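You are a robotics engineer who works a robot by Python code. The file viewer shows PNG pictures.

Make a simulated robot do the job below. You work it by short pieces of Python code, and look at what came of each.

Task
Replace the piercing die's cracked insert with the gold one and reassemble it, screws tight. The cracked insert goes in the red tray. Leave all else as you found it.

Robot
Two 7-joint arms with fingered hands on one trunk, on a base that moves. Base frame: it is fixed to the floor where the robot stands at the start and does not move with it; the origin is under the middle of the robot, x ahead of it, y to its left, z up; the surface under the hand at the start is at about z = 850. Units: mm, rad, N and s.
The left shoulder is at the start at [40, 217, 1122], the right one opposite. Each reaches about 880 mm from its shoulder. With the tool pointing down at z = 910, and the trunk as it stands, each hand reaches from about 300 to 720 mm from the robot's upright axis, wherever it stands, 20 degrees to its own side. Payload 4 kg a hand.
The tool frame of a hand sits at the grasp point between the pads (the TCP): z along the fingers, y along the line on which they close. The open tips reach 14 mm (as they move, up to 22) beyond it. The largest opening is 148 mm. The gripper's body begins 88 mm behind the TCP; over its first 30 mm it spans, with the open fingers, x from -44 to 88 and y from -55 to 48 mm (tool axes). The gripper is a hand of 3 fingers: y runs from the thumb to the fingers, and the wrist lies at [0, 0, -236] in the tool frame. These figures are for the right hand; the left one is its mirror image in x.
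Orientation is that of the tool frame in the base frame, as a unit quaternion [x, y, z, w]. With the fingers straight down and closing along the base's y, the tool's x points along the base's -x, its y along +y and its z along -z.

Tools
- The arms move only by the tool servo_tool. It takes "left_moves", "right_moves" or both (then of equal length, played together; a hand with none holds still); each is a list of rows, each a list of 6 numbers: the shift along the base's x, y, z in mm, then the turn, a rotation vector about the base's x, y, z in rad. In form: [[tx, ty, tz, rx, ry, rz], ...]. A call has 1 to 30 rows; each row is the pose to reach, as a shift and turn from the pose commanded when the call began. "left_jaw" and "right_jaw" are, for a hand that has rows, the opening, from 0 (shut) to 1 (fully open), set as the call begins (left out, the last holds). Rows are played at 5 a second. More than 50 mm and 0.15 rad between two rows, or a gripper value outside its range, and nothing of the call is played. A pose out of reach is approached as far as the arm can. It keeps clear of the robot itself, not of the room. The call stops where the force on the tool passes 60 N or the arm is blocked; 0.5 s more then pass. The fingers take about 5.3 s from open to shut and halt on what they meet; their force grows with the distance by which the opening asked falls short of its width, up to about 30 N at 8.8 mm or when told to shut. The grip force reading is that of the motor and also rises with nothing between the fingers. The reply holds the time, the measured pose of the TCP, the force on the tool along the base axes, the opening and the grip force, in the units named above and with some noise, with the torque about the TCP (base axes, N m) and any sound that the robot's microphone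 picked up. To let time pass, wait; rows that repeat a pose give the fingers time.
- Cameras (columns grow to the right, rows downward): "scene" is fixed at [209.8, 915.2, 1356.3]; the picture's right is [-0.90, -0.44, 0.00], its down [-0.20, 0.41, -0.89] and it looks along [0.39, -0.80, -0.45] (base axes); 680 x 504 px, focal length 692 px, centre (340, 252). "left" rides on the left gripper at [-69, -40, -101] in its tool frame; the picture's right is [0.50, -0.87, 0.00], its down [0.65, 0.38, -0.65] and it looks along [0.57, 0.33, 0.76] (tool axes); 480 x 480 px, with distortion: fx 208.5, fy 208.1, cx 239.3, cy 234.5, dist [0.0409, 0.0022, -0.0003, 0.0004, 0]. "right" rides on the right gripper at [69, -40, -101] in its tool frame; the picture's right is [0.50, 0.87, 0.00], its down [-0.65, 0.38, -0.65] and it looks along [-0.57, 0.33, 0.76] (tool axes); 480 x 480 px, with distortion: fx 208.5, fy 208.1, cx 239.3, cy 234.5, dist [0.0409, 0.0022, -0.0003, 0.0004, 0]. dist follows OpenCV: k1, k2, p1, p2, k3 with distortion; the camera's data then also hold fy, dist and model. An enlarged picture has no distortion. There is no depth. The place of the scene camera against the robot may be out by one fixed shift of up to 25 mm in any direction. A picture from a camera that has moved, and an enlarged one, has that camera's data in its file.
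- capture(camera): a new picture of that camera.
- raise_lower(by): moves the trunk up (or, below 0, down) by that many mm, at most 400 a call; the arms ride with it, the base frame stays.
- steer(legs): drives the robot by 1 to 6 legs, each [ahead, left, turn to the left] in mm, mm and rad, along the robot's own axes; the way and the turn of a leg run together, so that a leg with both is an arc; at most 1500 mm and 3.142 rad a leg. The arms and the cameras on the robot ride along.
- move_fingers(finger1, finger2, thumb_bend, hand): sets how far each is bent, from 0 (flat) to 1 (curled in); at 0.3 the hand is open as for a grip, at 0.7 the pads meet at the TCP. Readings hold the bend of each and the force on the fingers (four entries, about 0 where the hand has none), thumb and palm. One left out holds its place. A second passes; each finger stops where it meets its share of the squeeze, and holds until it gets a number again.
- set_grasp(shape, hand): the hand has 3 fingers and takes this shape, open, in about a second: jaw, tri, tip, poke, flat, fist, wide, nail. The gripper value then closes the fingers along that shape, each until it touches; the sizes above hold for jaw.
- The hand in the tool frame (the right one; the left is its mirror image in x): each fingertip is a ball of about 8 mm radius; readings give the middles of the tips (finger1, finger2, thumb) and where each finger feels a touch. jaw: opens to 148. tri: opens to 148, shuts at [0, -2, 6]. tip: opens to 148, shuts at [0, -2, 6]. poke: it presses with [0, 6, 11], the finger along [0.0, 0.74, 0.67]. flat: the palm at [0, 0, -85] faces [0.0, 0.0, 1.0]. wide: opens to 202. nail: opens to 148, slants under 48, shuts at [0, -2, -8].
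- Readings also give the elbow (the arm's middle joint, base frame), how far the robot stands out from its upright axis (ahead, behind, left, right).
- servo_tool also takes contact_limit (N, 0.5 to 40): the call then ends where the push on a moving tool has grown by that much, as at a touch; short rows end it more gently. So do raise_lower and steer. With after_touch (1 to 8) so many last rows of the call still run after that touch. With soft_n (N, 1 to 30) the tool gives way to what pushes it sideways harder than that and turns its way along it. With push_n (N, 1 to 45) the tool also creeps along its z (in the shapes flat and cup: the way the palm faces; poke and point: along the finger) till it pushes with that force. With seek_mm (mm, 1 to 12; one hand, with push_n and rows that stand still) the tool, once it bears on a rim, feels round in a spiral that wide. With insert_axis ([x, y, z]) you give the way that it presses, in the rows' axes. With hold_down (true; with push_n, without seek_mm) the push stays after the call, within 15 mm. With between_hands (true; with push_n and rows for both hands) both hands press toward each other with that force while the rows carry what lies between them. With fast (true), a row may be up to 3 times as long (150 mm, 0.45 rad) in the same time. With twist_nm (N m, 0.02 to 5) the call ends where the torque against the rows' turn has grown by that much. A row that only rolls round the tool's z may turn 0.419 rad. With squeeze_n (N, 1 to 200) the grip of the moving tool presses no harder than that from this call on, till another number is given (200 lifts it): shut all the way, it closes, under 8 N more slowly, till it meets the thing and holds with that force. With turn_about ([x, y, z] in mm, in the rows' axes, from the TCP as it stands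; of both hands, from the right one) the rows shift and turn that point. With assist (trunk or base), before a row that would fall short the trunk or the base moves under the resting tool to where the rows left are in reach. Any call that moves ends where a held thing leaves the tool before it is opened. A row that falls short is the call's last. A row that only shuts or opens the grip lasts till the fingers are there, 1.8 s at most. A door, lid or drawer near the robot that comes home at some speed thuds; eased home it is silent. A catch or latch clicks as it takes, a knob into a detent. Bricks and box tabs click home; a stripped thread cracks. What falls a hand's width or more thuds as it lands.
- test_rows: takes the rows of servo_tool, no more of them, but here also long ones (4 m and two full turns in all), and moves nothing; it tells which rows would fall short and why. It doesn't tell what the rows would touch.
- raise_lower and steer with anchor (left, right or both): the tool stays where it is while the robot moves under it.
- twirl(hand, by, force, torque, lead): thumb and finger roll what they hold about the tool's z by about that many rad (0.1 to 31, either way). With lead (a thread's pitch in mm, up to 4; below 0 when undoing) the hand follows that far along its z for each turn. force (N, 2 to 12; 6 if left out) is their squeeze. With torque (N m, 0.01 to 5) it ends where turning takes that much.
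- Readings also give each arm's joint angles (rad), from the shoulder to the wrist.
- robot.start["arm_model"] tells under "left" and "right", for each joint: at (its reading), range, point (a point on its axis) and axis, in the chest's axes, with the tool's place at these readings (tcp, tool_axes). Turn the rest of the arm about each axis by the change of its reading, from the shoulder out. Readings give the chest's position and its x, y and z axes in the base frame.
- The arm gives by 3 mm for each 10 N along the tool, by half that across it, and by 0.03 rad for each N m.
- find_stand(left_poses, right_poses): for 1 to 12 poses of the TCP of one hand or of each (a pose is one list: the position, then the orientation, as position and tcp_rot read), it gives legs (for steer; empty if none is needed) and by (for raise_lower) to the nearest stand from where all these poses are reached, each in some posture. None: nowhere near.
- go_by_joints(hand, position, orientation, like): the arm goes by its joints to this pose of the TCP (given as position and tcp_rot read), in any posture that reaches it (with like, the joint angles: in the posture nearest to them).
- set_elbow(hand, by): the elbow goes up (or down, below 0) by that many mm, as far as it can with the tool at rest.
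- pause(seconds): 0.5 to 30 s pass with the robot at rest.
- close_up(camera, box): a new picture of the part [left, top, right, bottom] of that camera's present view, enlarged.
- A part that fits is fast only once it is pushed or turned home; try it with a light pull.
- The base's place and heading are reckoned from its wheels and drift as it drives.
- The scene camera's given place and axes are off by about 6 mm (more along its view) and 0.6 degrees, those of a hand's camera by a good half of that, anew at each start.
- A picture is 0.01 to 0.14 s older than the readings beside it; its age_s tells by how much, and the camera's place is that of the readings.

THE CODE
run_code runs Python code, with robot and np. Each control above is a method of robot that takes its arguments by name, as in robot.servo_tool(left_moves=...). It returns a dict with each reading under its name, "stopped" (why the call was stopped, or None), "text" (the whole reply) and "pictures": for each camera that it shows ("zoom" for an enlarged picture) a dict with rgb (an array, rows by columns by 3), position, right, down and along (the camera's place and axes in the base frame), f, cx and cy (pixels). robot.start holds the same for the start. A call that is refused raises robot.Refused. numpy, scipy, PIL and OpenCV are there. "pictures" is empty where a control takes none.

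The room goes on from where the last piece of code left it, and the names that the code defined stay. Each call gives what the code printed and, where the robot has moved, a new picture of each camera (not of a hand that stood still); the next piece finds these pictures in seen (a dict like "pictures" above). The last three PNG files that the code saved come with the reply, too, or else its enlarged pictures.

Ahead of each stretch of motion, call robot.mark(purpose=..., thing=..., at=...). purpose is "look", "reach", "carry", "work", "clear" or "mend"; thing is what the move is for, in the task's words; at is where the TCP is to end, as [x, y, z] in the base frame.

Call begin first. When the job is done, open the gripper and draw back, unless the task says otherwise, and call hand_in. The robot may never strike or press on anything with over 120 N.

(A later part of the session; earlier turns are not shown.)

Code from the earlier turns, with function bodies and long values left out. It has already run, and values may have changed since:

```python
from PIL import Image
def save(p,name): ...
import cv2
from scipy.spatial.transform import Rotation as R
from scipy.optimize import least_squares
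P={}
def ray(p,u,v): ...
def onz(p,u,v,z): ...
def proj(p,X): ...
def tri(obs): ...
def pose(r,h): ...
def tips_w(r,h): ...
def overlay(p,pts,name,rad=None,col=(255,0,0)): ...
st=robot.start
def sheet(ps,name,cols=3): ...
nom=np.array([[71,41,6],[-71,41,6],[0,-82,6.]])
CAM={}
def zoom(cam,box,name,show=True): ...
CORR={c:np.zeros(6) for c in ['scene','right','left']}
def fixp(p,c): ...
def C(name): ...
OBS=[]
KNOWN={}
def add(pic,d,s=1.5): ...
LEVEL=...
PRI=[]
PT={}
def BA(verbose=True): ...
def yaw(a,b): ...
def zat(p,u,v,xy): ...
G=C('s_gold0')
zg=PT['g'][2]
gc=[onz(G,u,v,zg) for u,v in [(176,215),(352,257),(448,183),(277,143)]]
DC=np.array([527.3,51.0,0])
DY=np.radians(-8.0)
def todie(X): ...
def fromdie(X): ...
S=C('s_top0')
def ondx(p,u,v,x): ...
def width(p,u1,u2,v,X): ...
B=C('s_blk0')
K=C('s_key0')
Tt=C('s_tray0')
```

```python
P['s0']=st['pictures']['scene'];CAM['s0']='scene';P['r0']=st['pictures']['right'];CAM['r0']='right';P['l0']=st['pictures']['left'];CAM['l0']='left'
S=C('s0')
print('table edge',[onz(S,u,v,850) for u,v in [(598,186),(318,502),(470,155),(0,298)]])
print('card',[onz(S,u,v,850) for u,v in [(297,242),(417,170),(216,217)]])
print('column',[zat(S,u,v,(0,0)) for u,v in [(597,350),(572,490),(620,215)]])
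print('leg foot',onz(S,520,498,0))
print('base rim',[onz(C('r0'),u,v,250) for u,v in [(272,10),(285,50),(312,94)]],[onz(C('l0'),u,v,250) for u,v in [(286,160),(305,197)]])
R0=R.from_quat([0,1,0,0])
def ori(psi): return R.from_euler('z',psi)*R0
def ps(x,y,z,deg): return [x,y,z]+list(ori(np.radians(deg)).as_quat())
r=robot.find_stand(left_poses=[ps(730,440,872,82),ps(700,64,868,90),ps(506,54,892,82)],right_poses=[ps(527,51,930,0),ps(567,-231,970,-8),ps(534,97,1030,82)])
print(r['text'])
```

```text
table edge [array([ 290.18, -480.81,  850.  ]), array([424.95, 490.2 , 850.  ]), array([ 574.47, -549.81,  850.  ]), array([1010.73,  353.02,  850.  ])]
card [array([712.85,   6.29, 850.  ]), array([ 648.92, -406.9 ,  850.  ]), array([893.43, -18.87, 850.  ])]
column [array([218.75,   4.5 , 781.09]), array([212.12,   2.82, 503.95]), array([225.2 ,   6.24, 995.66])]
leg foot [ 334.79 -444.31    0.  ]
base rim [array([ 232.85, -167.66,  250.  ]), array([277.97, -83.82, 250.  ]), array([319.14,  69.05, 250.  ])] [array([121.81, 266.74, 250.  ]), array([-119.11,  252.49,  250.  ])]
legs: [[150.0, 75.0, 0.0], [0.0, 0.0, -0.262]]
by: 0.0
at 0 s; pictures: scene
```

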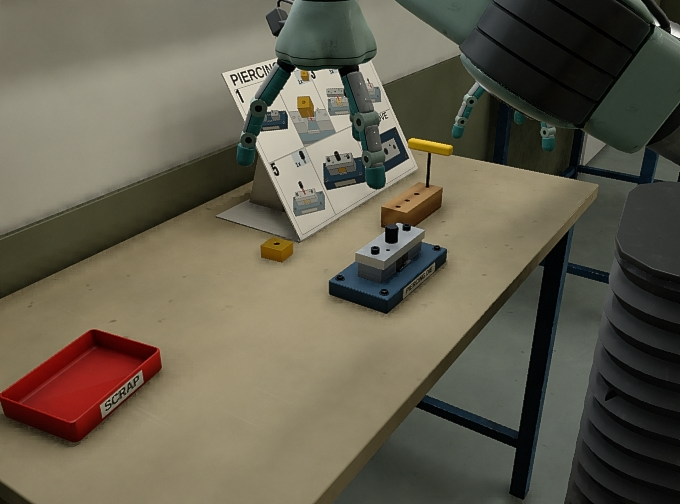

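```python
robot.mark(purpose='reach',thing='piercing die',at=[508,-124,1038])
r=robot.steer(legs=[[90,45,0]]); last=r
print(r['text']); print({k:{a:b for a,b in p.items() if a!='rgb'} for k,p in r['pictures'].items()})
```

```text
time: 2.0
left_position: [589.9, 356.4, 1138.4]
left_tcp_rot: [0.002, 1.0, 0.0, 0.0]
left_force: [-0.1, -0.1, 0.4]
left_moment: [0.02, 0.0, 0.02]
left_gripper_width: 147.8
left_finger_force: 0.1
left_shape: jaw
left_bend: [0.3, 0.3, 0.3]
left_finger forces: [0.1, 0.1, 0.0, 0.0, 0.0, 0.0]
left_fingertips: [[-71.1, 41.0, 6.3], [70.9, 41.3, 5.4], [-0.2, -81.9, 5.8]]
left_joint angles: [2.241, 0.77, -1.852, 1.417, -1.988, 2.321, -1.787]
left_elbow: [355.8, 493.2, 1289.6]
right_position: [506.5, -127.1, 1039.2]
right_tcp_rot: [0.002, 1.0, 0.001, 0.0]
right_force: [-0.4, -0.2, 0.4]
right_moment: [-0.02, 0.01, 0.01]
right_gripper_width: 147.8
right_finger_force: 0.0
right_shape: jaw
right_bend: [0.3, 0.3, 0.3]
right_finger forces: [0.0, 0.0, 0.0, 0.0, 0.0, 0.0]
right_fingertips: [[71.3, 41.2, 6.9], [-71.2, 40.5, 5.6], [0.0, -82.4, 6.4]]
right_joint angles: [1.791, 0.682, -1.332, 1.99, -2.114, 2.327, 2.082]
right_elbow: [420.7, -380.6, 1190.8]
trunk travel left (down, up): [-292.0, 214.0]
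robot x, y, heading: [89.0, 46.7, -0.006]
stands out: [594.0, 276.0, 525.0, 494.0]
chest position: [94.1, 44.0, 1120.4]
chest axes: [[1.0, -0.0038, -0.0035], [0.0038, 1.0, -0.0002], [0.0035, 0.0002, 1.0]]
{}
at 2 s; pictures: scene, right, left
```

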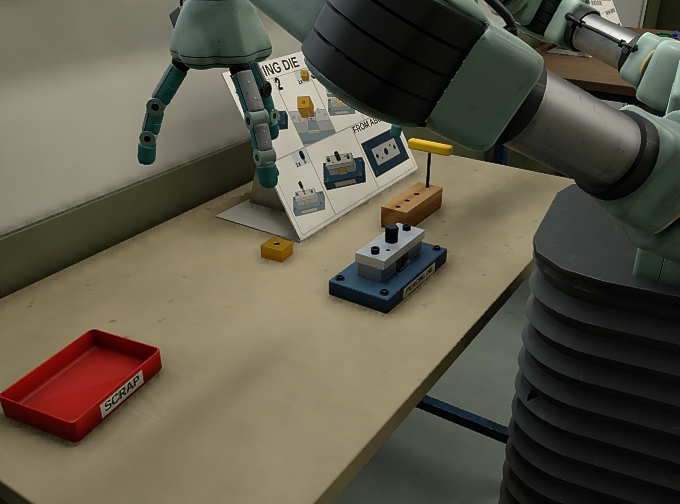

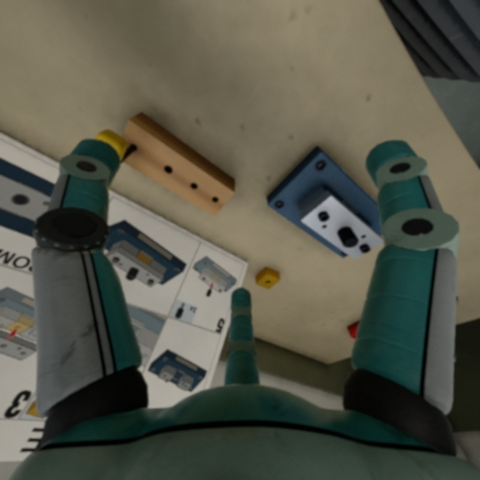

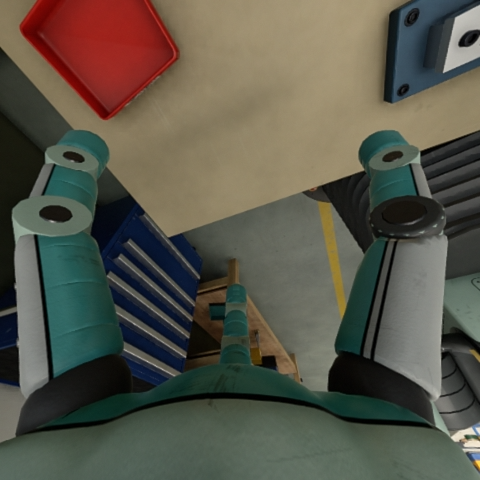

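```python
allp=lambda: np.array(list(PT.values()))
zoom('right',[265,140,395,270],'r_die1',0); zoom('right',[110,100,240,230],'r_blk1',0); zoom('left',[380,0,480,105],'l_die1',0)
zoom('scene',[110,105,223,189],'s_lf3',0); zoom('scene',[215,115,328,199],'s_lf4',0); zoom('scene',[330,105,443,189],'s_rf2',0)
print(P['s_lf3']['position'])
for n in ['r_die1','r_blk1','l_die1']: overlay(C(n),allp(),n+'.jpg')
T=np.vstack([pose(last,h)[0]+pose(last,h)[1].apply(nom) for h in ['left','right']])
for n in ['s_lf3','s_lf4','s_rf2']: overlay(C(n),T,n+'.jpg',8)
sheet([n+'.jpg' for n in ['r_die1','r_blk1','l_die1']],'a.png')
sheet([n+'.jpg' for n in ['s_lf3','s_lf4']],'b.png',2); sheet(['s_rf2.jpg'],'c.png',1)
```

```text
[ 209.8  915.2 1356.3]
at 2 s; pictures: a.png, b.png, c.png
```

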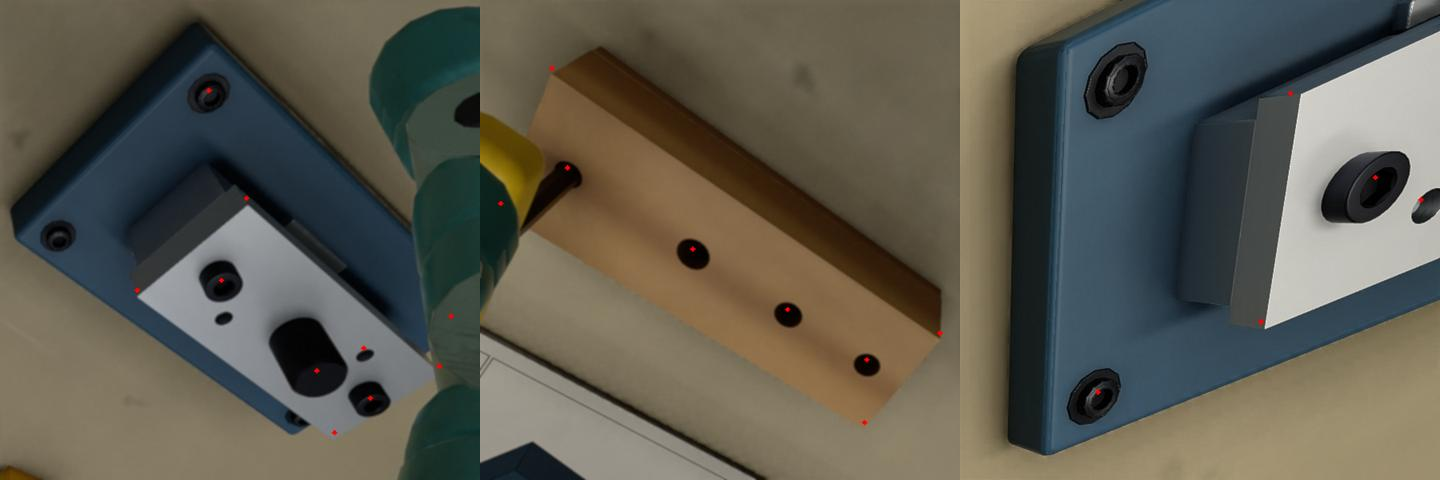

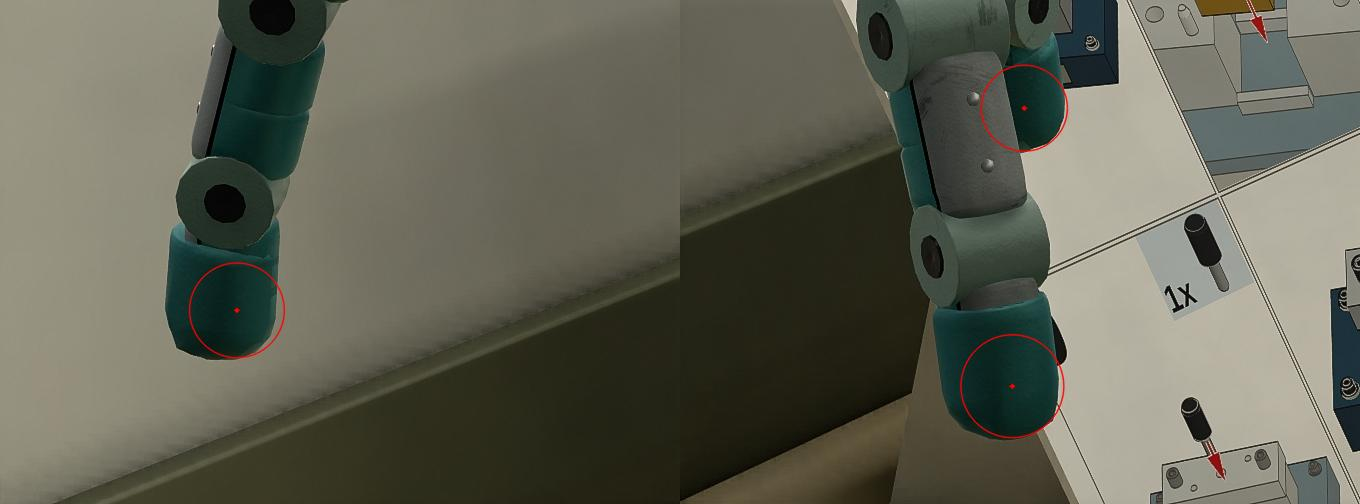

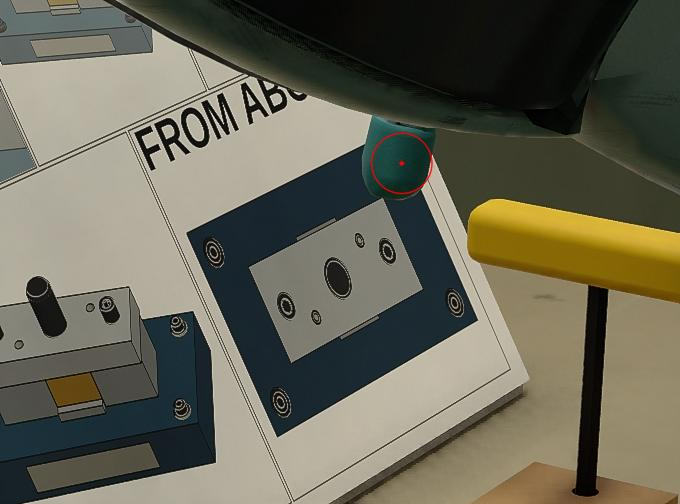

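```python
PRE={k for k in P if CAM[k]!='scene' and k not in ['r_die1','r_blk1','l_die1']}; PREK=set(KNOWN)
DRIFT=np.zeros(3); GRP={}; GC={}
def drift_pt(X,d): return R.from_euler('z',d[2]).apply(X)+[d[0],d[1],0]
def drift_p(p,d):
    q=dict(p); Rz=R.from_euler('z',d[2]); q['position']=drift_pt(p['position'],d)
    for k in ['right','down','along']: q[k]=Rz.apply(p[k])
    return q
def C(name):
    q=fixp(P[name],CORR[CAM[name]]+GC.get(GRP.get(name),0)); return drift_p(q,DRIFT) if name in PRE else q
def BA(verbose=True,show=None):
    from collections import Counter
    cnt=Counter(o[1] for o in OBS)
    names=sorted(n for n in cnt if n not in KNOWN and cnt[n]>1)
    ob=[o for o in OBS if o[1] in KNOWN or o[1] in names]
    gs=sorted({GRP[o[0]] for o in ob if o[0] in GRP})
    x0=[CORR[c] for c in ['scene','right','left']]+[DRIFT]+[GC.get(g,np.zeros(6)) for g in gs]; n0=21+6*len(gs)
    for n in names: x0.append(PT[n] if n in PT else tri([(C(o[0]),o[2],o[3]) for o in OBS if o[1]==n])[0])
    x0=np.concatenate(x0); pics=sorted({o[0] for o in ob}); ob=sorted(ob,key=lambda o:o[0]); by={k:[o for o in ob if o[0]==k] for k in pics}
    UV={k:np.array([o[2:4] for o in by[k]]) for k in pics}; SG={k:np.array([[o[4]] for o in by[k]]) for k in pics}
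    def res(x,det=False):
        cs=dict(zip(['scene','right','left'],x[:18].reshape(3,6))); d=x[18:21]; gc=dict(zip(gs,x[21:n0].reshape(-1,6)))
        pts=dict(zip(names,x[n0:].reshape(-1,3))); pts.update({k:(drift_pt(v,d) if k in PREK else v) for k,v in KNOWN.items()})
        r=[]
        for k in pics:
            q=fixp(P[k],cs[CAM[k]]+gc.get(GRP.get(k),0))
            if k in PRE: q=drift_p(q,d)
            r.append((proj(q,np.array([pts[o[1]] for o in by[k]]))-UV[k])/SG[k])
        r=np.vstack(r)
        if det: return cs,pts,r,d,gc
        r=[r.ravel(),cs['scene']/np.array([.008]*3+[15]*3),d/np.array([4,4,.005])]
        for c in ['right','left']: r.append(cs[c]/np.array([.005]*3+[3]*3))
        for g in gs: r.append(gc[g]/np.array([.0007]*3+[.2]*3))
        for L in LEVEL:
            z=np.array([pts[n][2] for n in L if n in pts])
            if len(z)>1: r.append((z-z.mean())/0.1)
        for n,a,v,s in PRI: r.append([(pts[n][a]-v)/s])
        return np.concatenate(r)
    s=least_squares(res,x0,x_scale='jac',loss='soft_l1',f_scale=2,max_nfev=30)
    cs,pts,r,d,gc=res(s.x,True); CORR.update(cs); PT.update({n:pts[n] for n in names}); DRIFT[:]=d; GC.update(gc)
    sd=np.sqrt(np.diag(np.linalg.pinv(s.jac.T@s.jac)))
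    if verbose:
        for i,c in enumerate(cs): print(c,np.degrees(cs[c][:3]),cs[c][3:],'sd',np.degrees(sd[6*i:6*i+3]),sd[6*i+3:6*i+6])
        print('drift',d[:2],np.degrees(d[2]))
        for i,n in enumerate(names):
            if show is None or n in show: print(n,pts[n],sd[n0+3*i:n0+3+3*i])
        print('cost',s.cost,[(o[0],o[1],np.round(e*o[4],1)) for o,e in zip(ob,r) if np.abs(e).max()>1.5])
for h in ['left','right']:
    p,q=pose(last,h); Tw=p+q.apply(nom*[1.012,1.012,1])
    for i in range(3): KNOWN[f'{h}{i}b']=Tw[i]
    p,q=pose(st,h); Tw=p+q.apply(nom*[1.012,1.012,1])
    for i in range(3): KNOWN[f'{h}{i}']=Tw[i]
add('s_lf3',{'left1b':(220,311)},5); add('s_lf4',{'left0b':(322,387),'left2b':(335,107)},6); add('s_rf2',{'right1b':(396,168)},3.5)
add('r_die1',{'b--':(210,96),'pl--':(247,205),'pl+-':(137,296),'pl++':(335,439),'s-':(222,287),'s+':(372,404),'pu':(319,377),'d+':(365,355),'d-':(224,318),'b+-':(57,238)})
add('r_die0',{'d-':(220.5,287.5),'b+-':(87,212)})
add('r_blk1',{'h3':(213,254),'h2':(308,314.5),'h1':(387,364.5),'w--':(72,72),'w-+':(460,339),'w++':(385,428)})
add('l_die1',{'b-+':(162,79),'b++':(138,395),'pl-+':(339,94),'pl++':(305,329),'s+':(421,187)},2)
GRP.update({'r_die0':'r0','r_blk0':'r0','r_die1':'r1','r_blk1':'r1','l_die0':'l0','l_die1':'l1'})
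BA(show=['pu','s+','s-','h1','h2','h3','hk','g','d+','d-'])

from scipy.interpolate import PchipInterpolator
def psi_of(q): 
    x=q.apply([-1,0,0]); return np.arctan2(x[1],x[0])
PSI={'left':0.,'right':0.}
def cur(h):
    p,q=pose(last,h); a=psi_of(q); a+=2*np.pi*round((PSI[h]-a)/(2*np.pi)); PSI[h]=a; return p,q,a
def path(h,wps,deg=None,v=40,w=0.13,n=None,blend=25,turn=(0,1),tilt=None):
    "rows through waypoints, rounded corners, eased ends; ends upright at yaw deg"
    p0,q0,a0=cur(h); a1=a0 if deg is None else np.radians(deg)
    W=[p0]+[np.array(x,float) for x in wps]; pts=[W[0]]
    for i in range(1,len(W)-1):
        a,b,c=W[i-1],W[i],W[i+1]; bl=blend[i-1] if hasattr(blend,'__len__') else blend
        A=b+(a-b)*min(.5,bl/max(np.linalg.norm(a-b),1e-6)); B=b+(c-b)*min(.5,bl/max(np.linalg.norm(c-b),1e-6))
        pts+=[(1-t)**2*A+2*t*(1-t)*b+t*t*B for t in np.linspace(0,1,12)]
    pts=np.array(pts+[W[-1]]); s=np.r_[0,np.cumsum(np.linalg.norm(np.diff(pts,axis=0),axis=1)+1e-9)]
    def prof(n):
        k=np.minimum(np.minimum(np.arange(1,n+1)-.4,np.arange(n,0,-1)-.5)/2.2,1); return np.cumsum(k)/k.sum()
    def tf(u): return np.clip((u-turn[0])/(turn[1]-turn[0]),0,1)
    m=n or 2
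    while m<30 and (np.diff(np.r_[0,prof(m)]).max()*s[-1]>v or np.diff(np.r_[0,tf(prof(m))]).max()*abs(a1-a0)>w): m+=1
    e0=(q0*ori(a0).inv()).as_rotvec(); e1=np.zeros(3) if tilt is None else np.array(tilt)
    rows=[]
    for u in prof(m):
        p=np.array([np.interp(u*s[-1],s,pts[:,k]) for k in range(3)])
        q=R.from_rotvec(e0*(1-u)+e1*u)*ori(a0+(a1-a0)*tf(u))
        rv=(q*q0.inv()).as_rotvec(); da=(a1-a0)*tf(u)
        if abs(da)>2.5 and rv[2]*da<0: nn=np.linalg.norm(rv); rv=rv*(nn-2*np.pi)/nn
        rows.append(list(p-p0)+list(rv))
    PSI[h]=a1
    return rows
def show(r,h):
    p,q=pose(r,h); z=q.apply([0,0,1])
    print(f"t={r['time']} stop={r['stopped']} | {h} pos",p,'psi %.1f'%np.degrees(psi_of(q)),'lean(mrad)',z[:2]*1000,'F',r[h+'_force'],'M',r[h+'_moment'],'w',r[h+'_gripper_width'],'gf',r[h+'_finger_force'],r[h+'_finger forces'],'tips',r[h+'_fingertips'],'bend',r[h+'_bend'],'q',r[h+'_joint angles'],'elbow',r[h+'_elbow'])
    ex={k:v for k,v in r.items() if k not in st}
    if ex: print('   +',ex)
def servo(h,rows,jaw=None,quiet=False,**kw):
    global last
    a={h+'_moves':[list(map(float,x)) for x in rows]}
    if jaw is not None: a[h+'_jaw']=float(jaw)/148
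    last=robot.servo_tool(**a,**kw)
    if not quiet: show(last,h)
    return last
pu=PT['pu']
tgt=[pu[0],pu[1],968]
robot.mark(purpose='reach',thing='punch',at=[pu[0],pu[1],932])
rows=path('right',[[pu[0]-3,pu[1]-25,1000],tgt],-8,n=16,blend=40)
print(robot.test_rows(right_moves=rows)['text'])
r=servo('right',rows,jaw=38)
```

```text
scene [-0.12  0.43  0.07] [ 14.82  -6.74 -12.4 ] sd [0.11 0.13 0.14] [2.12 1.55 2.89]
right [-0.33  0.56 -0.22] [-1.06 -3.28 -0.79] sd [0.19 0.24 0.12] [1.09 0.89 0.98]
left [ 0.61 -0.64  0.37] [ 3.7   5.15 -0.64] sd [0.32 0.3  0.17] [1.32 1.27 1.23]
drift [ 0.21 -3.6 ] 0.23626779982610938
d+ [518.94  83.73 913.98] [0.74 1.07 0.7 ]
d- [533.55  23.27 913.94] [0.84 1.07 0.7 ]
g [716.65  66.38 873.91] [1.1  1.52 1.15]
h1 [ 583.51 -120.85  890.68] [0.83 1.05 0.86]
h2 [ 579.15 -153.57  890.68] [0.84 1.08 0.86]
h3 [ 574.34 -189.03  890.69] [0.87 1.15 0.86]
hk [ 568.4  -230.66  890.68] [1.02 1.34 0.86]
pu [526.19  52.63 937.02] [0.68 1.01 0.7 ]
s+ [532.22  99.45 921.92] [0.72 1.08 0.7 ]
s- [520.12   5.72 921.87] [0.68 0.95 0.7 ]
cost 1061.9384931245324 [('l_die0', 'b-+', array([3.5, 0.7])), ('l_die0', 'pl-+', array([ 3.1, -0.2])), ('l_die1', 'b-+', array([ -2.3, 306.9])), ('l_die1', 'b++', array([ -2.3, -18.8])), ('l_die1', 'pl-+', array([-12.9, 219.5])), ('l_die1', 'pl++', array([   4.1, -200.9])), ('r_die0', 'b-+', array([-10.1,   1.8])), ('r_die0', 'pl-+', array([-7.8,  0.1])), ('r_die0', 'pl++', array([7.5, 0.4])), ('r_die1', 'pl++', array([10.8, -1.2])), ('s_die0', 'b-+', array([-1.5, -6.1])), ('s_die0', 'b++', array([167. ,  59.8])), ('s_top0', 'pl++', array([-0.6, 13.4])), ('s_top0', 'pl-+', array([-0.4, -8.7]))]
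every row is in reach
right fingertips at the last pose, as now bent (base frame): [[462.0, 103.0, 963.0], [602.0, 83.0, 963.0], [515.0, -29.0, 963.0]]
t=6.5 stop=None | right pos [525.7  53.1 969.1] psi -7.9 lean(mrad) [-4.4  -5.71] F [0.0, -0.3, 0.5] M [-0.01, 0.0, -0.03] w 38.3 gf 0.0 [0.0, 0.1, 0.1, 0.1, 0.0, 0.1] tips [[22.5, 13.9, 5.3], [-22.8, 13.9, 5.3], [0.9, -27.7, 6.6]] bend [0.6, 0.6, 0.6] q [1.625, 0.204, -1.36, 1.759, -2.272, 2.232, 2.482] elbow [492.1, -219.3, 1147.9]
   + {"right joints allow a turn about the tool's z of": [0.873, -5.585]}
at 6 s; pictures: scene, right
```

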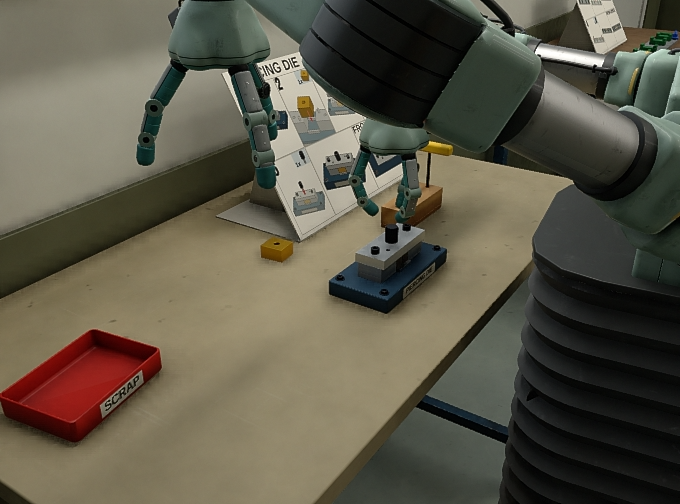

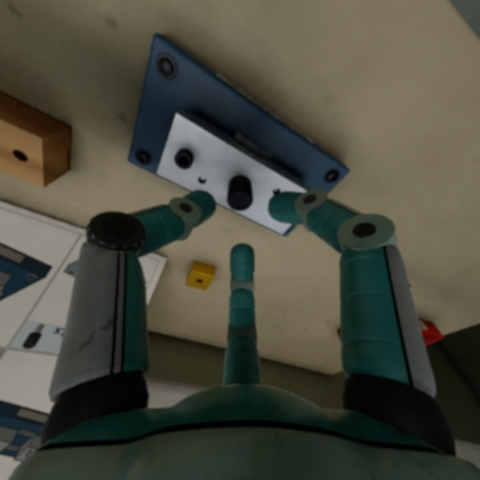

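```python
OBS[:]=[o for o in OBS if o[0]!='l_die1']
add('l_die1',{'b++':(162,79),'b-+':(138,395),'pl++':(339,94),'pl-+':(305,329),'s+':(421,187)},2)
del PT['b++']; GC.clear()
KEY=['pu','s+','s-','h1','h2','h3','hk','g','d+','d-']
BA(show=KEY)
zoom('right',[150,100,250,200],'r_die2',0); zoom('right',[205,150,305,250],'r_die2b',0); zoom('right',[160,135,205,180],'r_s2',0)
for n in ['r_die2','r_die2b','r_s2']: GRP[n]='r2'; overlay(C(n),allp(),n+'.jpg')
sheet(['r_die2.jpg','r_die2b.jpg','r_s2.jpg'],'a.png')
zoom('scene',[335,160,448,244],'s_h2',0); overlay(C('s_h2'),tips_w(last,'right'),'b.png',8)
```

```text
scene [0.02 0.53 0.33] [ 12.59  -4.92 -10.47] sd [0.1  0.12 0.13] [2.   1.48 2.76]
right [-0.3   0.17 -0.1 ] [-0.14 -3.18 -1.1 ] sd [0.18 0.19 0.12] [0.96 0.87 0.96]
left [-0.04  0.25  0.  ] [1.26 3.46 0.69] sd [0.22 0.21 0.15] [1.02 1.   1.04]
drift [-0.16 -1.71] 0.1783570707487153
d+ [519.94  83.15 913.95] [0.67 0.94 0.67]
d- [534.32  22.71 913.93] [0.79 0.97 0.67]
g [717.87  64.52 874.1 ] [0.99 1.33 1.09]
h1 [ 583.74 -121.52  890.78] [0.79 0.97 0.84]
h2 [ 579.26 -154.23  890.77] [0.81 1.01 0.84]
h3 [ 574.31 -189.71  890.78] [0.83 1.08 0.84]
hk [ 568.24 -231.17  890.78] [0.99 1.26 0.85]
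pu [526.99  52.1  936.85] [0.62 0.9  0.66]
s+ [533.14  98.74 921.77] [0.65 0.93 0.67]
s- [520.77   5.36 921.73] [0.63 0.87 0.66]
cost 26.380257805271143 [('r_die0', 'pl++', array([-2.6, -0. ]))]
at 6 s; pictures: a.png, b.png
```

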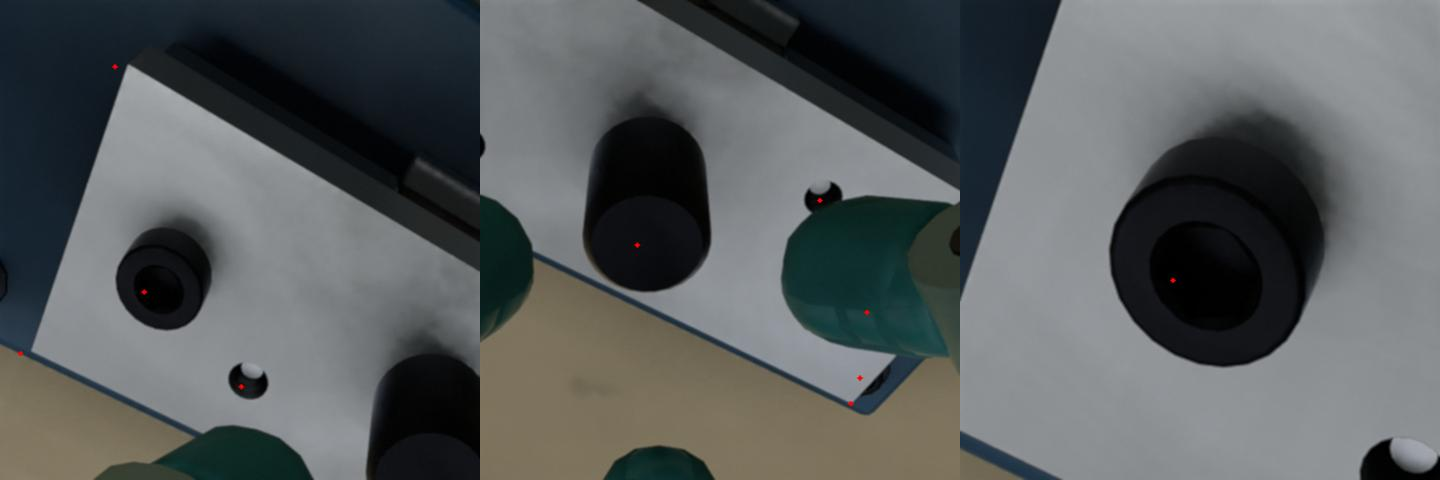

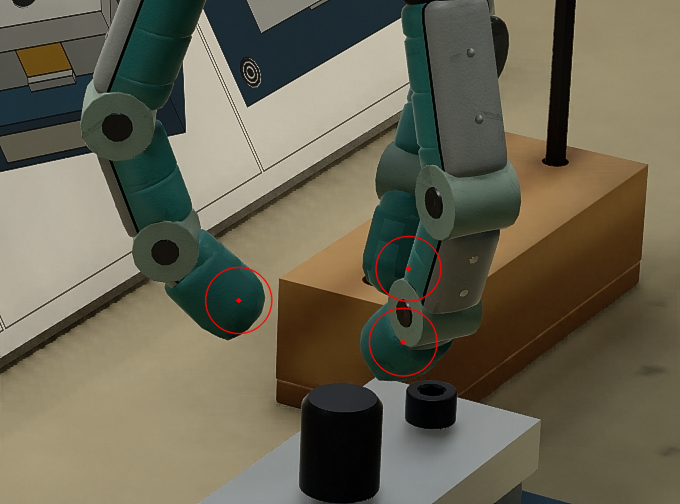

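```python
add('r_die2',{'pl--':(128,65),'pl+-':(31,350),'s-':(158,289),'d-':(248.5,381)})
add('r_die2b',{'pu':(168,243),'d+':(343.5,196.5),'pl++':(372,402)})
Tw=tips_w(last,'right')
for i in range(3): KNOWN[f'right{i}c']=Tw[i]
add('s_h2',{'right1c':(231,302),'right0c':(394,345),'right2c':(398,268)},4)
BA(show=KEY)
def bright(p,name,g=0.4,scale=1):
    im=(np.asarray(p['rgb'])/255.)**g*255; im=cv2.resize(im.astype(np.uint8),None,fx=scale,fy=scale,interpolation=cv2.INTER_CUBIC); Image.fromarray(im).save(name)
bright(P['r_s2'],'t0.jpg')
zoom('scene',[365,240,385,256],'s_sp',0); zoom('scene',[397,219,417,235],'s_sm',0); bright(P['s_sp'],'t1.jpg'); bright(P['s_sm'],'t2.jpg')
zoom('left',[455,26,480,51],'l_sp',0); bright(P['l_sp'],'t3.jpg')
sheet(['t0.jpg','t3.jpg','t1.jpg','t2.jpg'],'a.png',2)
bright(P['s_top0'],'b.png',0.5,2)
print(last['right_tcp_rot'],last['right_position'])
for i in range(3):
    p=robot.capture(camera='right')['pictures']['right']; print(p['position'].tolist(),p['along'].tolist(),p['right'].tolist())
```

```text
scene [-0.02  0.52  0.26] [ 13.32  -5.11 -12.97] sd [0.09 0.11 0.12] [1.87 1.42 2.38]
right [-0.09  0.26 -0.15] [-0.98 -2.53 -3.05] sd [0.15 0.13 0.11] [0.84 0.69 0.69]
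left [-0.12  0.22  0.07] [1.24 3.44 0.74] sd [0.21 0.21 0.15] [1.01 1.   1.02]
drift [-0.89 -1.39] 0.11551153057296536
d+ [518.86  83.11 913.78] [0.52 0.74 0.57]
d- [533.05  22.48 913.76] [0.56 0.78 0.58]
g [717.43  64.4  873.47] [0.92 1.17 0.94]
h1 [ 583.25 -122.32  890.22] [0.75 0.92 0.72]
h2 [ 578.82 -155.24  890.22] [0.77 0.94 0.72]
h3 [ 573.92 -190.97  890.23] [0.8  0.98 0.72]
hk [ 567.8  -232.64  890.22] [0.95 1.15 0.72]
pu [526.02  52.64 936.9 ] [0.51 0.74 0.59]
s+ [532.14  98.92 921.66] [0.54 0.8  0.59]
s- [519.68   5.72 921.61] [0.53 0.79 0.59]
cost 36.96162718973933 [('r_die0', 'pl++', array([-3.3,  0.2])), ('s_h2', 'right2c', array([ 6.4, -0.4]))]
[0.069, 0.998, -0.003, -0.002] [525.7, 53.1, 969.1]
[453.6, 23.9, 1069.9] [0.6038, 0.2414, -0.7597] [-0.3741, 0.9274, -0.0026]
[453.6, 23.9, 1069.9] [0.6038, 0.2414, -0.7597] [-0.3741, 0.9274, -0.0026]
[453.6, 23.9, 1069.9] [0.6038, 0.2414, -0.7597] [-0.3741, 0.9274, -0.0026]
at 6 s; pictures: a.png, b.png
```

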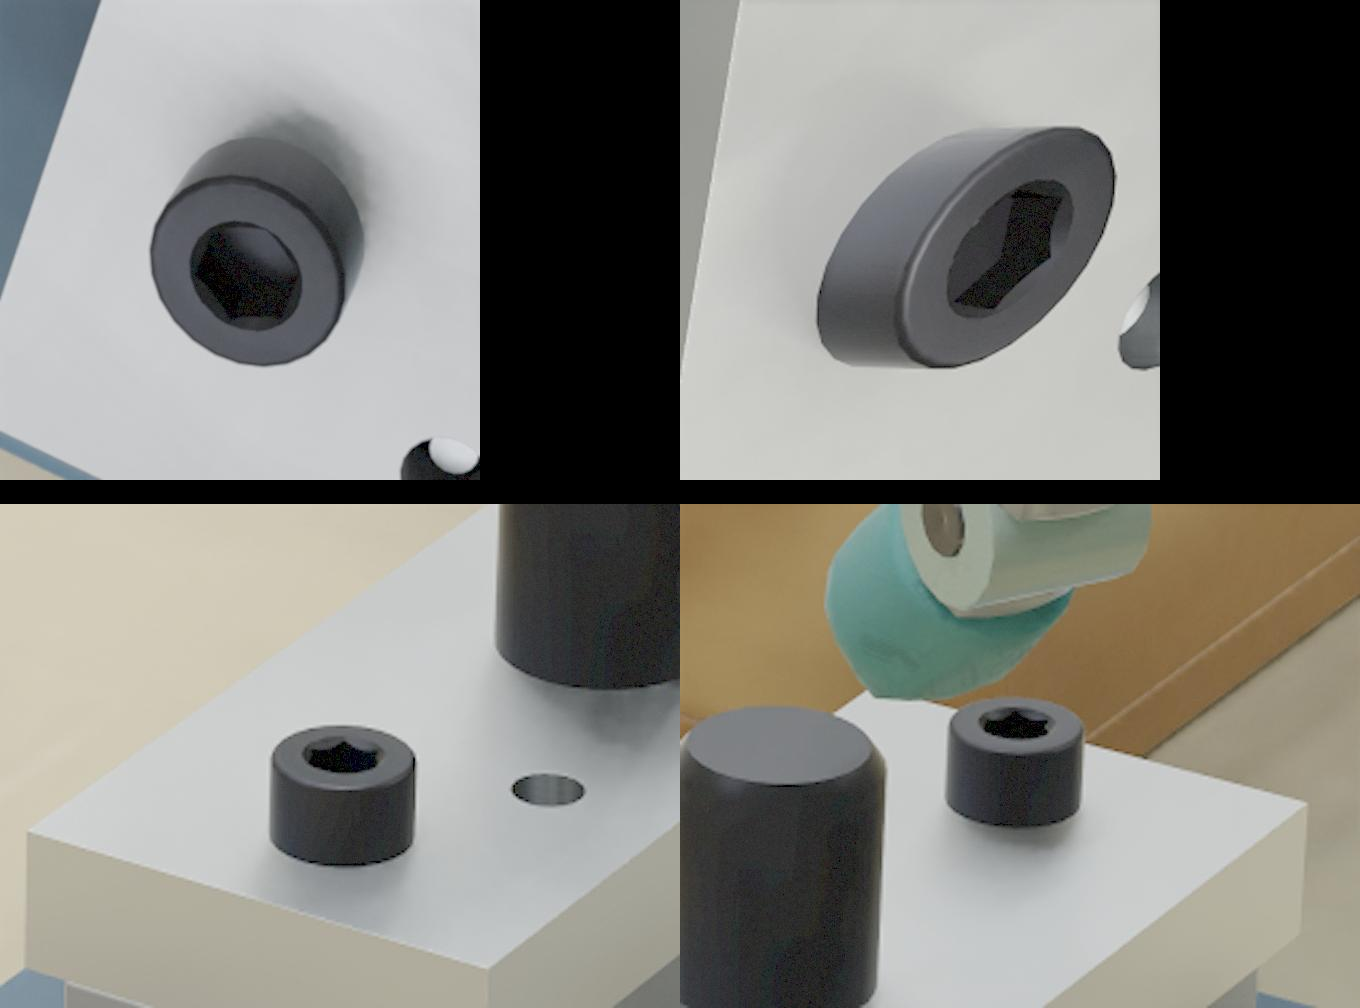

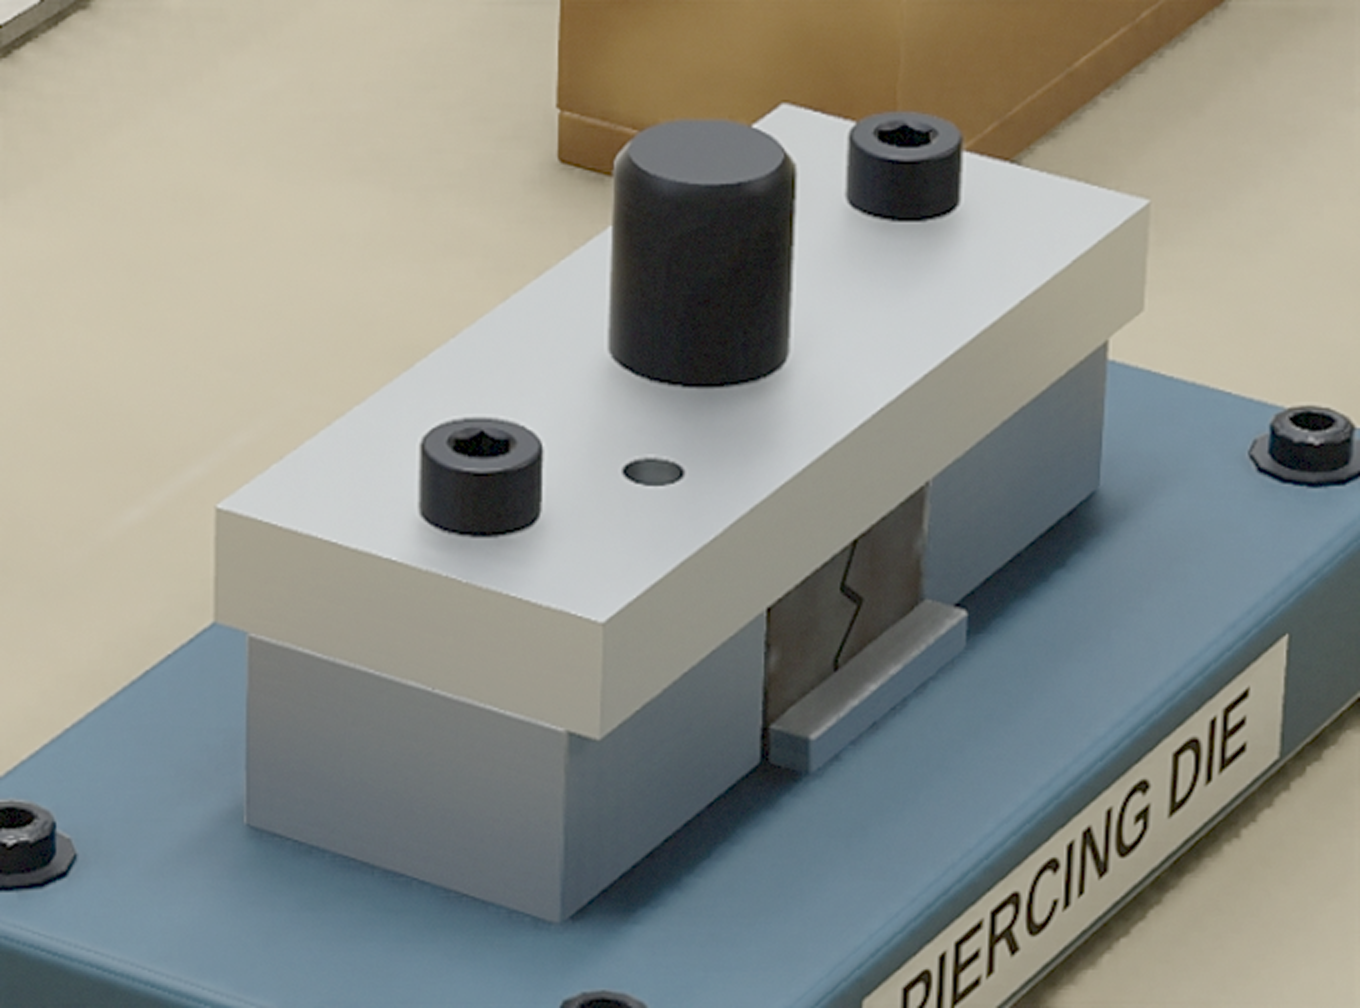

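```python
def hexang(pic,c,uvs,z):
    p=C(pic); c0=onz(p,*c,z); a=[np.degrees(np.arctan2(*(onz(p,u,v,z)-c0)[1::-1])) for u,v in uvs]; return np.round(np.array(a)%60,1)
print('s-',hexang('r_s2',(246,275),[(193,273),(228,322),(283,320),(300,275)],921.6))
print('s+',hexang('l_sp',(331,249),[(382,197),(370,258),(318,309),(272,303)],921.6))
pu=PT['pu']
r=servo('right',path('right',[[pu[0],pu[1],932.5]],-8,n=5),jaw=30,contact_limit=6)
hold=lambda n:[[0]*6]*n
r=servo('right',hold(2),jaw=0,squeeze_n=12)
print(r['text'])
```

```text
s- [50.1 53.3 54.8 52.3]
s+ [58.  51.1 51.4 52.3]
t=8.6 stop=None | right pos [526.8  50.4 933.2] psi -8.1 lean(mrad) [ 3.71 -4.28] F [0.5, -0.4, 0.5] M [0.0, -0.03, 0.0] w 28.5 gf 0.1 [0.0, 0.1, 0.0, 0.1, 0.1, 0.0] tips [[20.7, 10.6, 5.8], [-20.2, 10.9, 6.3], [0.3, -22.9, 6.5]] bend [0.62, 0.62, 0.62] q [1.555, 0.216, -1.386, 1.794, -2.32, 2.182, 2.519] elbow [489.8, -223.5, 1123.8]
   + {"right joints allow a turn about the tool's z of": [0.873, -5.76]}
t=10.0 stop=None | right pos [527.   51.3 933.5] psi -8.0 lean(mrad) [ 3.85 -2.27] F [0.4, 0.1, -0.8] M [0.01, -0.01, 0.02] w 16.1 gf 12.2 [11.4, 10.7, 0.0, 0.1, 11.3, 0.1] tips [[13.4, 7.3, 6.0], [-12.7, 7.9, 5.9], [-0.2, -16.2, 5.1]] bend [0.66, 0.67, 0.65] q [1.553, 0.215, -1.388, 1.792, -2.32, 2.182, 2.519] elbow [491.6, -223.9, 1119.7]
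   + {'left_mean force': [-0.13, 0.08, -0.23], 'right_mean force': [-0.07, 0.08, 0.08], 'right_touch': [[8.2, 3.8, 5.7], [-8.5, 3.6, 5.4], [0.2, -10.8, 4.6]], "right joints allow a turn about the tool's z of": [0.873, -5.76]}
time: 10.0
left_position: [592.6, 356.7, 1138.4]
left_tcp_rot: [0.002, 1.0, 0.0, -0.001]
left_force: [-0.5, -1.0, 0.1]
left_mean force: [-0.13, 0.08, -0.23]
left_moment: [0.0, 0.02, 0.0]
left_gripper_width: 147.8
left_finger_force: 0.1
left_shape: jaw
left_bend: [0.3, 0.3, 0.3]
left_finger forces: [0.1, 0.0, 0.0, 0.0, 0.0, 0.0]
left_fingertips: [[-71.1, 41.0, 6.3], [70.9, 41.3, 5.4], [-0.2, -81.9, 5.8]]
left_joint angles: [2.241, 0.77, -1.852, 1.417, -1.988, 2.321, -1.787]
left_elbow: [356.4, 492.8, 1291.3]
right_position: [527.0, 51.3, 933.5]
right_tcp_rot: [0.07, 0.998, -0.001, 0.002]
right_force: [0.4, 0.1, -0.8]
right_mean force: [-0.07, 0.08, 0.08]
right_moment: [0.01, -0.01, 0.02]
right_gripper_width: 16.1
right_finger_force: 12.2
right_shape: jaw
right_bend: [0.66, 0.67, 0.65]
right_finger forces: [11.4, 10.7, 0.0, 0.1, 11.3, 0.1]
right_fingertips: [[13.4, 7.3, 6.0], [-12.7, 7.9, 5.9], [-0.2, -16.2, 5.1]]
right_touch: [[8.2, 3.8, 5.7], [-8.5, 3.6, 5.4], [0.2, -10.8, 4.6]]
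right_joint angles: [1.553, 0.215, -1.388, 1.792, -2.32, 2.182, 2.519]
right_elbow: [491.6, -223.9, 1119.7]
right joints allow a turn about the tool's z of: [0.873, -5.76]
trunk travel left (down, up): [-292.0, 214.0]
robot x, y, heading: [88.9, 46.7, -0.006]
stands out: [596.0, 276.0, 526.0, 321.0]
chest position: [93.3, 46.4, 1121.1]
chest axes: [[1.0, -0.0038, -0.0047], [0.0038, 1.0, -0.0013], [0.0047, 0.0013, 1.0]]
at 10 s; pictures: scene, right
```

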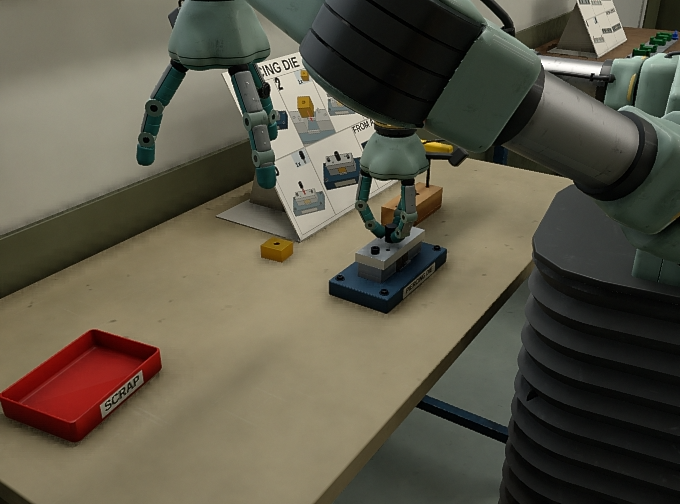

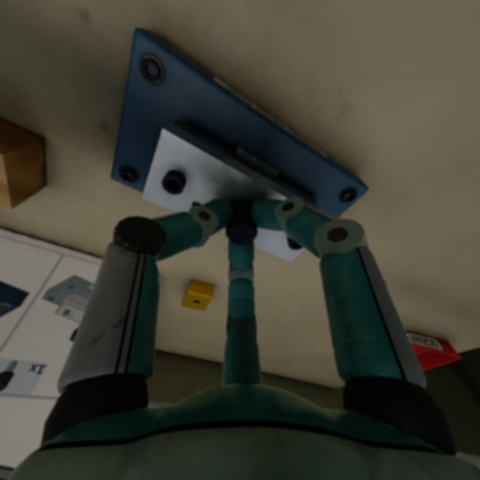

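```python
zoom('right',[130,110,230,210],'r_die3',0); zoom('right',[215,175,315,275],'r_die3b',0); zoom('right',[200,180,280,260],'r_pu3',0)
for n in ['r_die3','r_die3b','r_pu3']: GRP[n]='r3'; overlay(C(n),allp(),n+'.jpg')
sheet(['r_die3.jpg','r_die3b.jpg','r_pu3.jpg'],'a.png')
PUNCH_GRIP=last
# commanded-pose tracker: rows are relative to the commanded pose, readings are noisy
EST={'right':[np.array([526.9,51.0,933.3]),R.from_rotvec([-0.0025,-0.0035,0])*ori(np.radians(-8.05)),0.4],'left':[np.array([592.,356.6,1138.4]),pose(last,'left')[1],0.5]}
LOG=[]
def upd(h,row=None,reset=False):
    p,q,var=EST[h]
    if row is not None:
        p=p+np.array(row[:3]); q=R.from_rotvec(row[3:])*q; var+=min(1.0,np.linalg.norm(row[:3])/400+np.linalg.norm(row[3:])/3)
    if reset: var=100
    pm,qm=pose(last,h)
    if np.linalg.norm(pm-p)>3: var=100
    k=var/(var+1); EST[h]=[p+k*(pm-p),R.from_rotvec(k*(qm*q.inv()).as_rotvec())*q,max(0.15,(1-k)*var)]
def cur(h):
    p,q,_=EST[h]; a=psi_of(q); a+=2*np.pi*round((PSI[h]-a)/(2*np.pi)); PSI[h]=a; return p.copy(),q,a
def show(r,h):
    p,q=pose(r,h); z=q.apply([0,0,1]); e=EST[h]
    print(f"t={r['time']} stop={r['stopped']} | {h} pos",p,'est',e[0],'psi %.1f'%np.degrees(psi_of(q)),'lean',z[:2]*1000,'F',r.get(h+'_mean force',r[h+'_force']),'M',r[h+'_moment'],'\n    w',r[h+'_gripper_width'],'gf',r[h+'_finger_force'],r[h+'_finger forces'],'tips',r[h+'_fingertips'],'bend',r[h+'_bend'],'q',r[h+'_joint angles'],'elbow',r[h+'_elbow'])
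    ex={k:v for k,v in r.items() if k not in st and 'mean force' not in k}
    if ex: print('   +',ex)
def servo(h,rows,jaw=None,quiet=False,**kw):
    global last
    a={h+'_moves':[list(map(float,x)) for x in rows]}
    if jaw is not None: a[h+'_jaw']=float(jaw)/148
    last=robot.servo_tool(**a,**kw); LOG.append({k:v for k,v in last.items() if k!='pictures'})
    upd(h,rows[-1],reset=bool(last['stopped']) or 'push_n' in kw or 'soft_n' in kw); upd('left' if h=='right' else 'right')
    if not quiet: show(last,h)
    return last
robot.mark(purpose='carry',thing='punch',at=[PT['h3'][0],PT['h3'][1],912])
r=servo('right',[[0,0,z,0,0,0] for z in [3,8,16,26,36,44]],contact_limit=10)
zoom('scene',[335,160,448,244],'s_h4',0); bright(P['s_h4'],'b.png',0.6,2)
```

```text
t=12.3 stop=None | right pos [527.3  51.6 976.6] est [527.04  51.2  977.06] psi -8.0 lean [ 3.85 -2.27] F [-0.2, -0.2, -0.6] M [-0.01, -0.04, 0.06] 
    w 15.7 gf 12.1 [11.1, 10.3, 0.0, 0.0, 11.1, 0.0] tips [[13.4, 7.3, 6.0], [-12.7, 7.9, 5.9], [0.0, -16.6, 5.7]] bend [0.66, 0.67, 0.65] q [1.641, 0.208, -1.356, 1.765, -2.262, 2.232, 2.485] elbow [490.2, -220.3, 1151.1]
   + {'right_touch': [[9.5, 4.1, 5.8], [-8.3, 3.9, 5.9], [0.2, -11.9, 5.1]], "right joints allow a turn about the tool's z of": [0.873, -5.585]}
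at 12 s; pictures: scene, right, a.png, b.png
```

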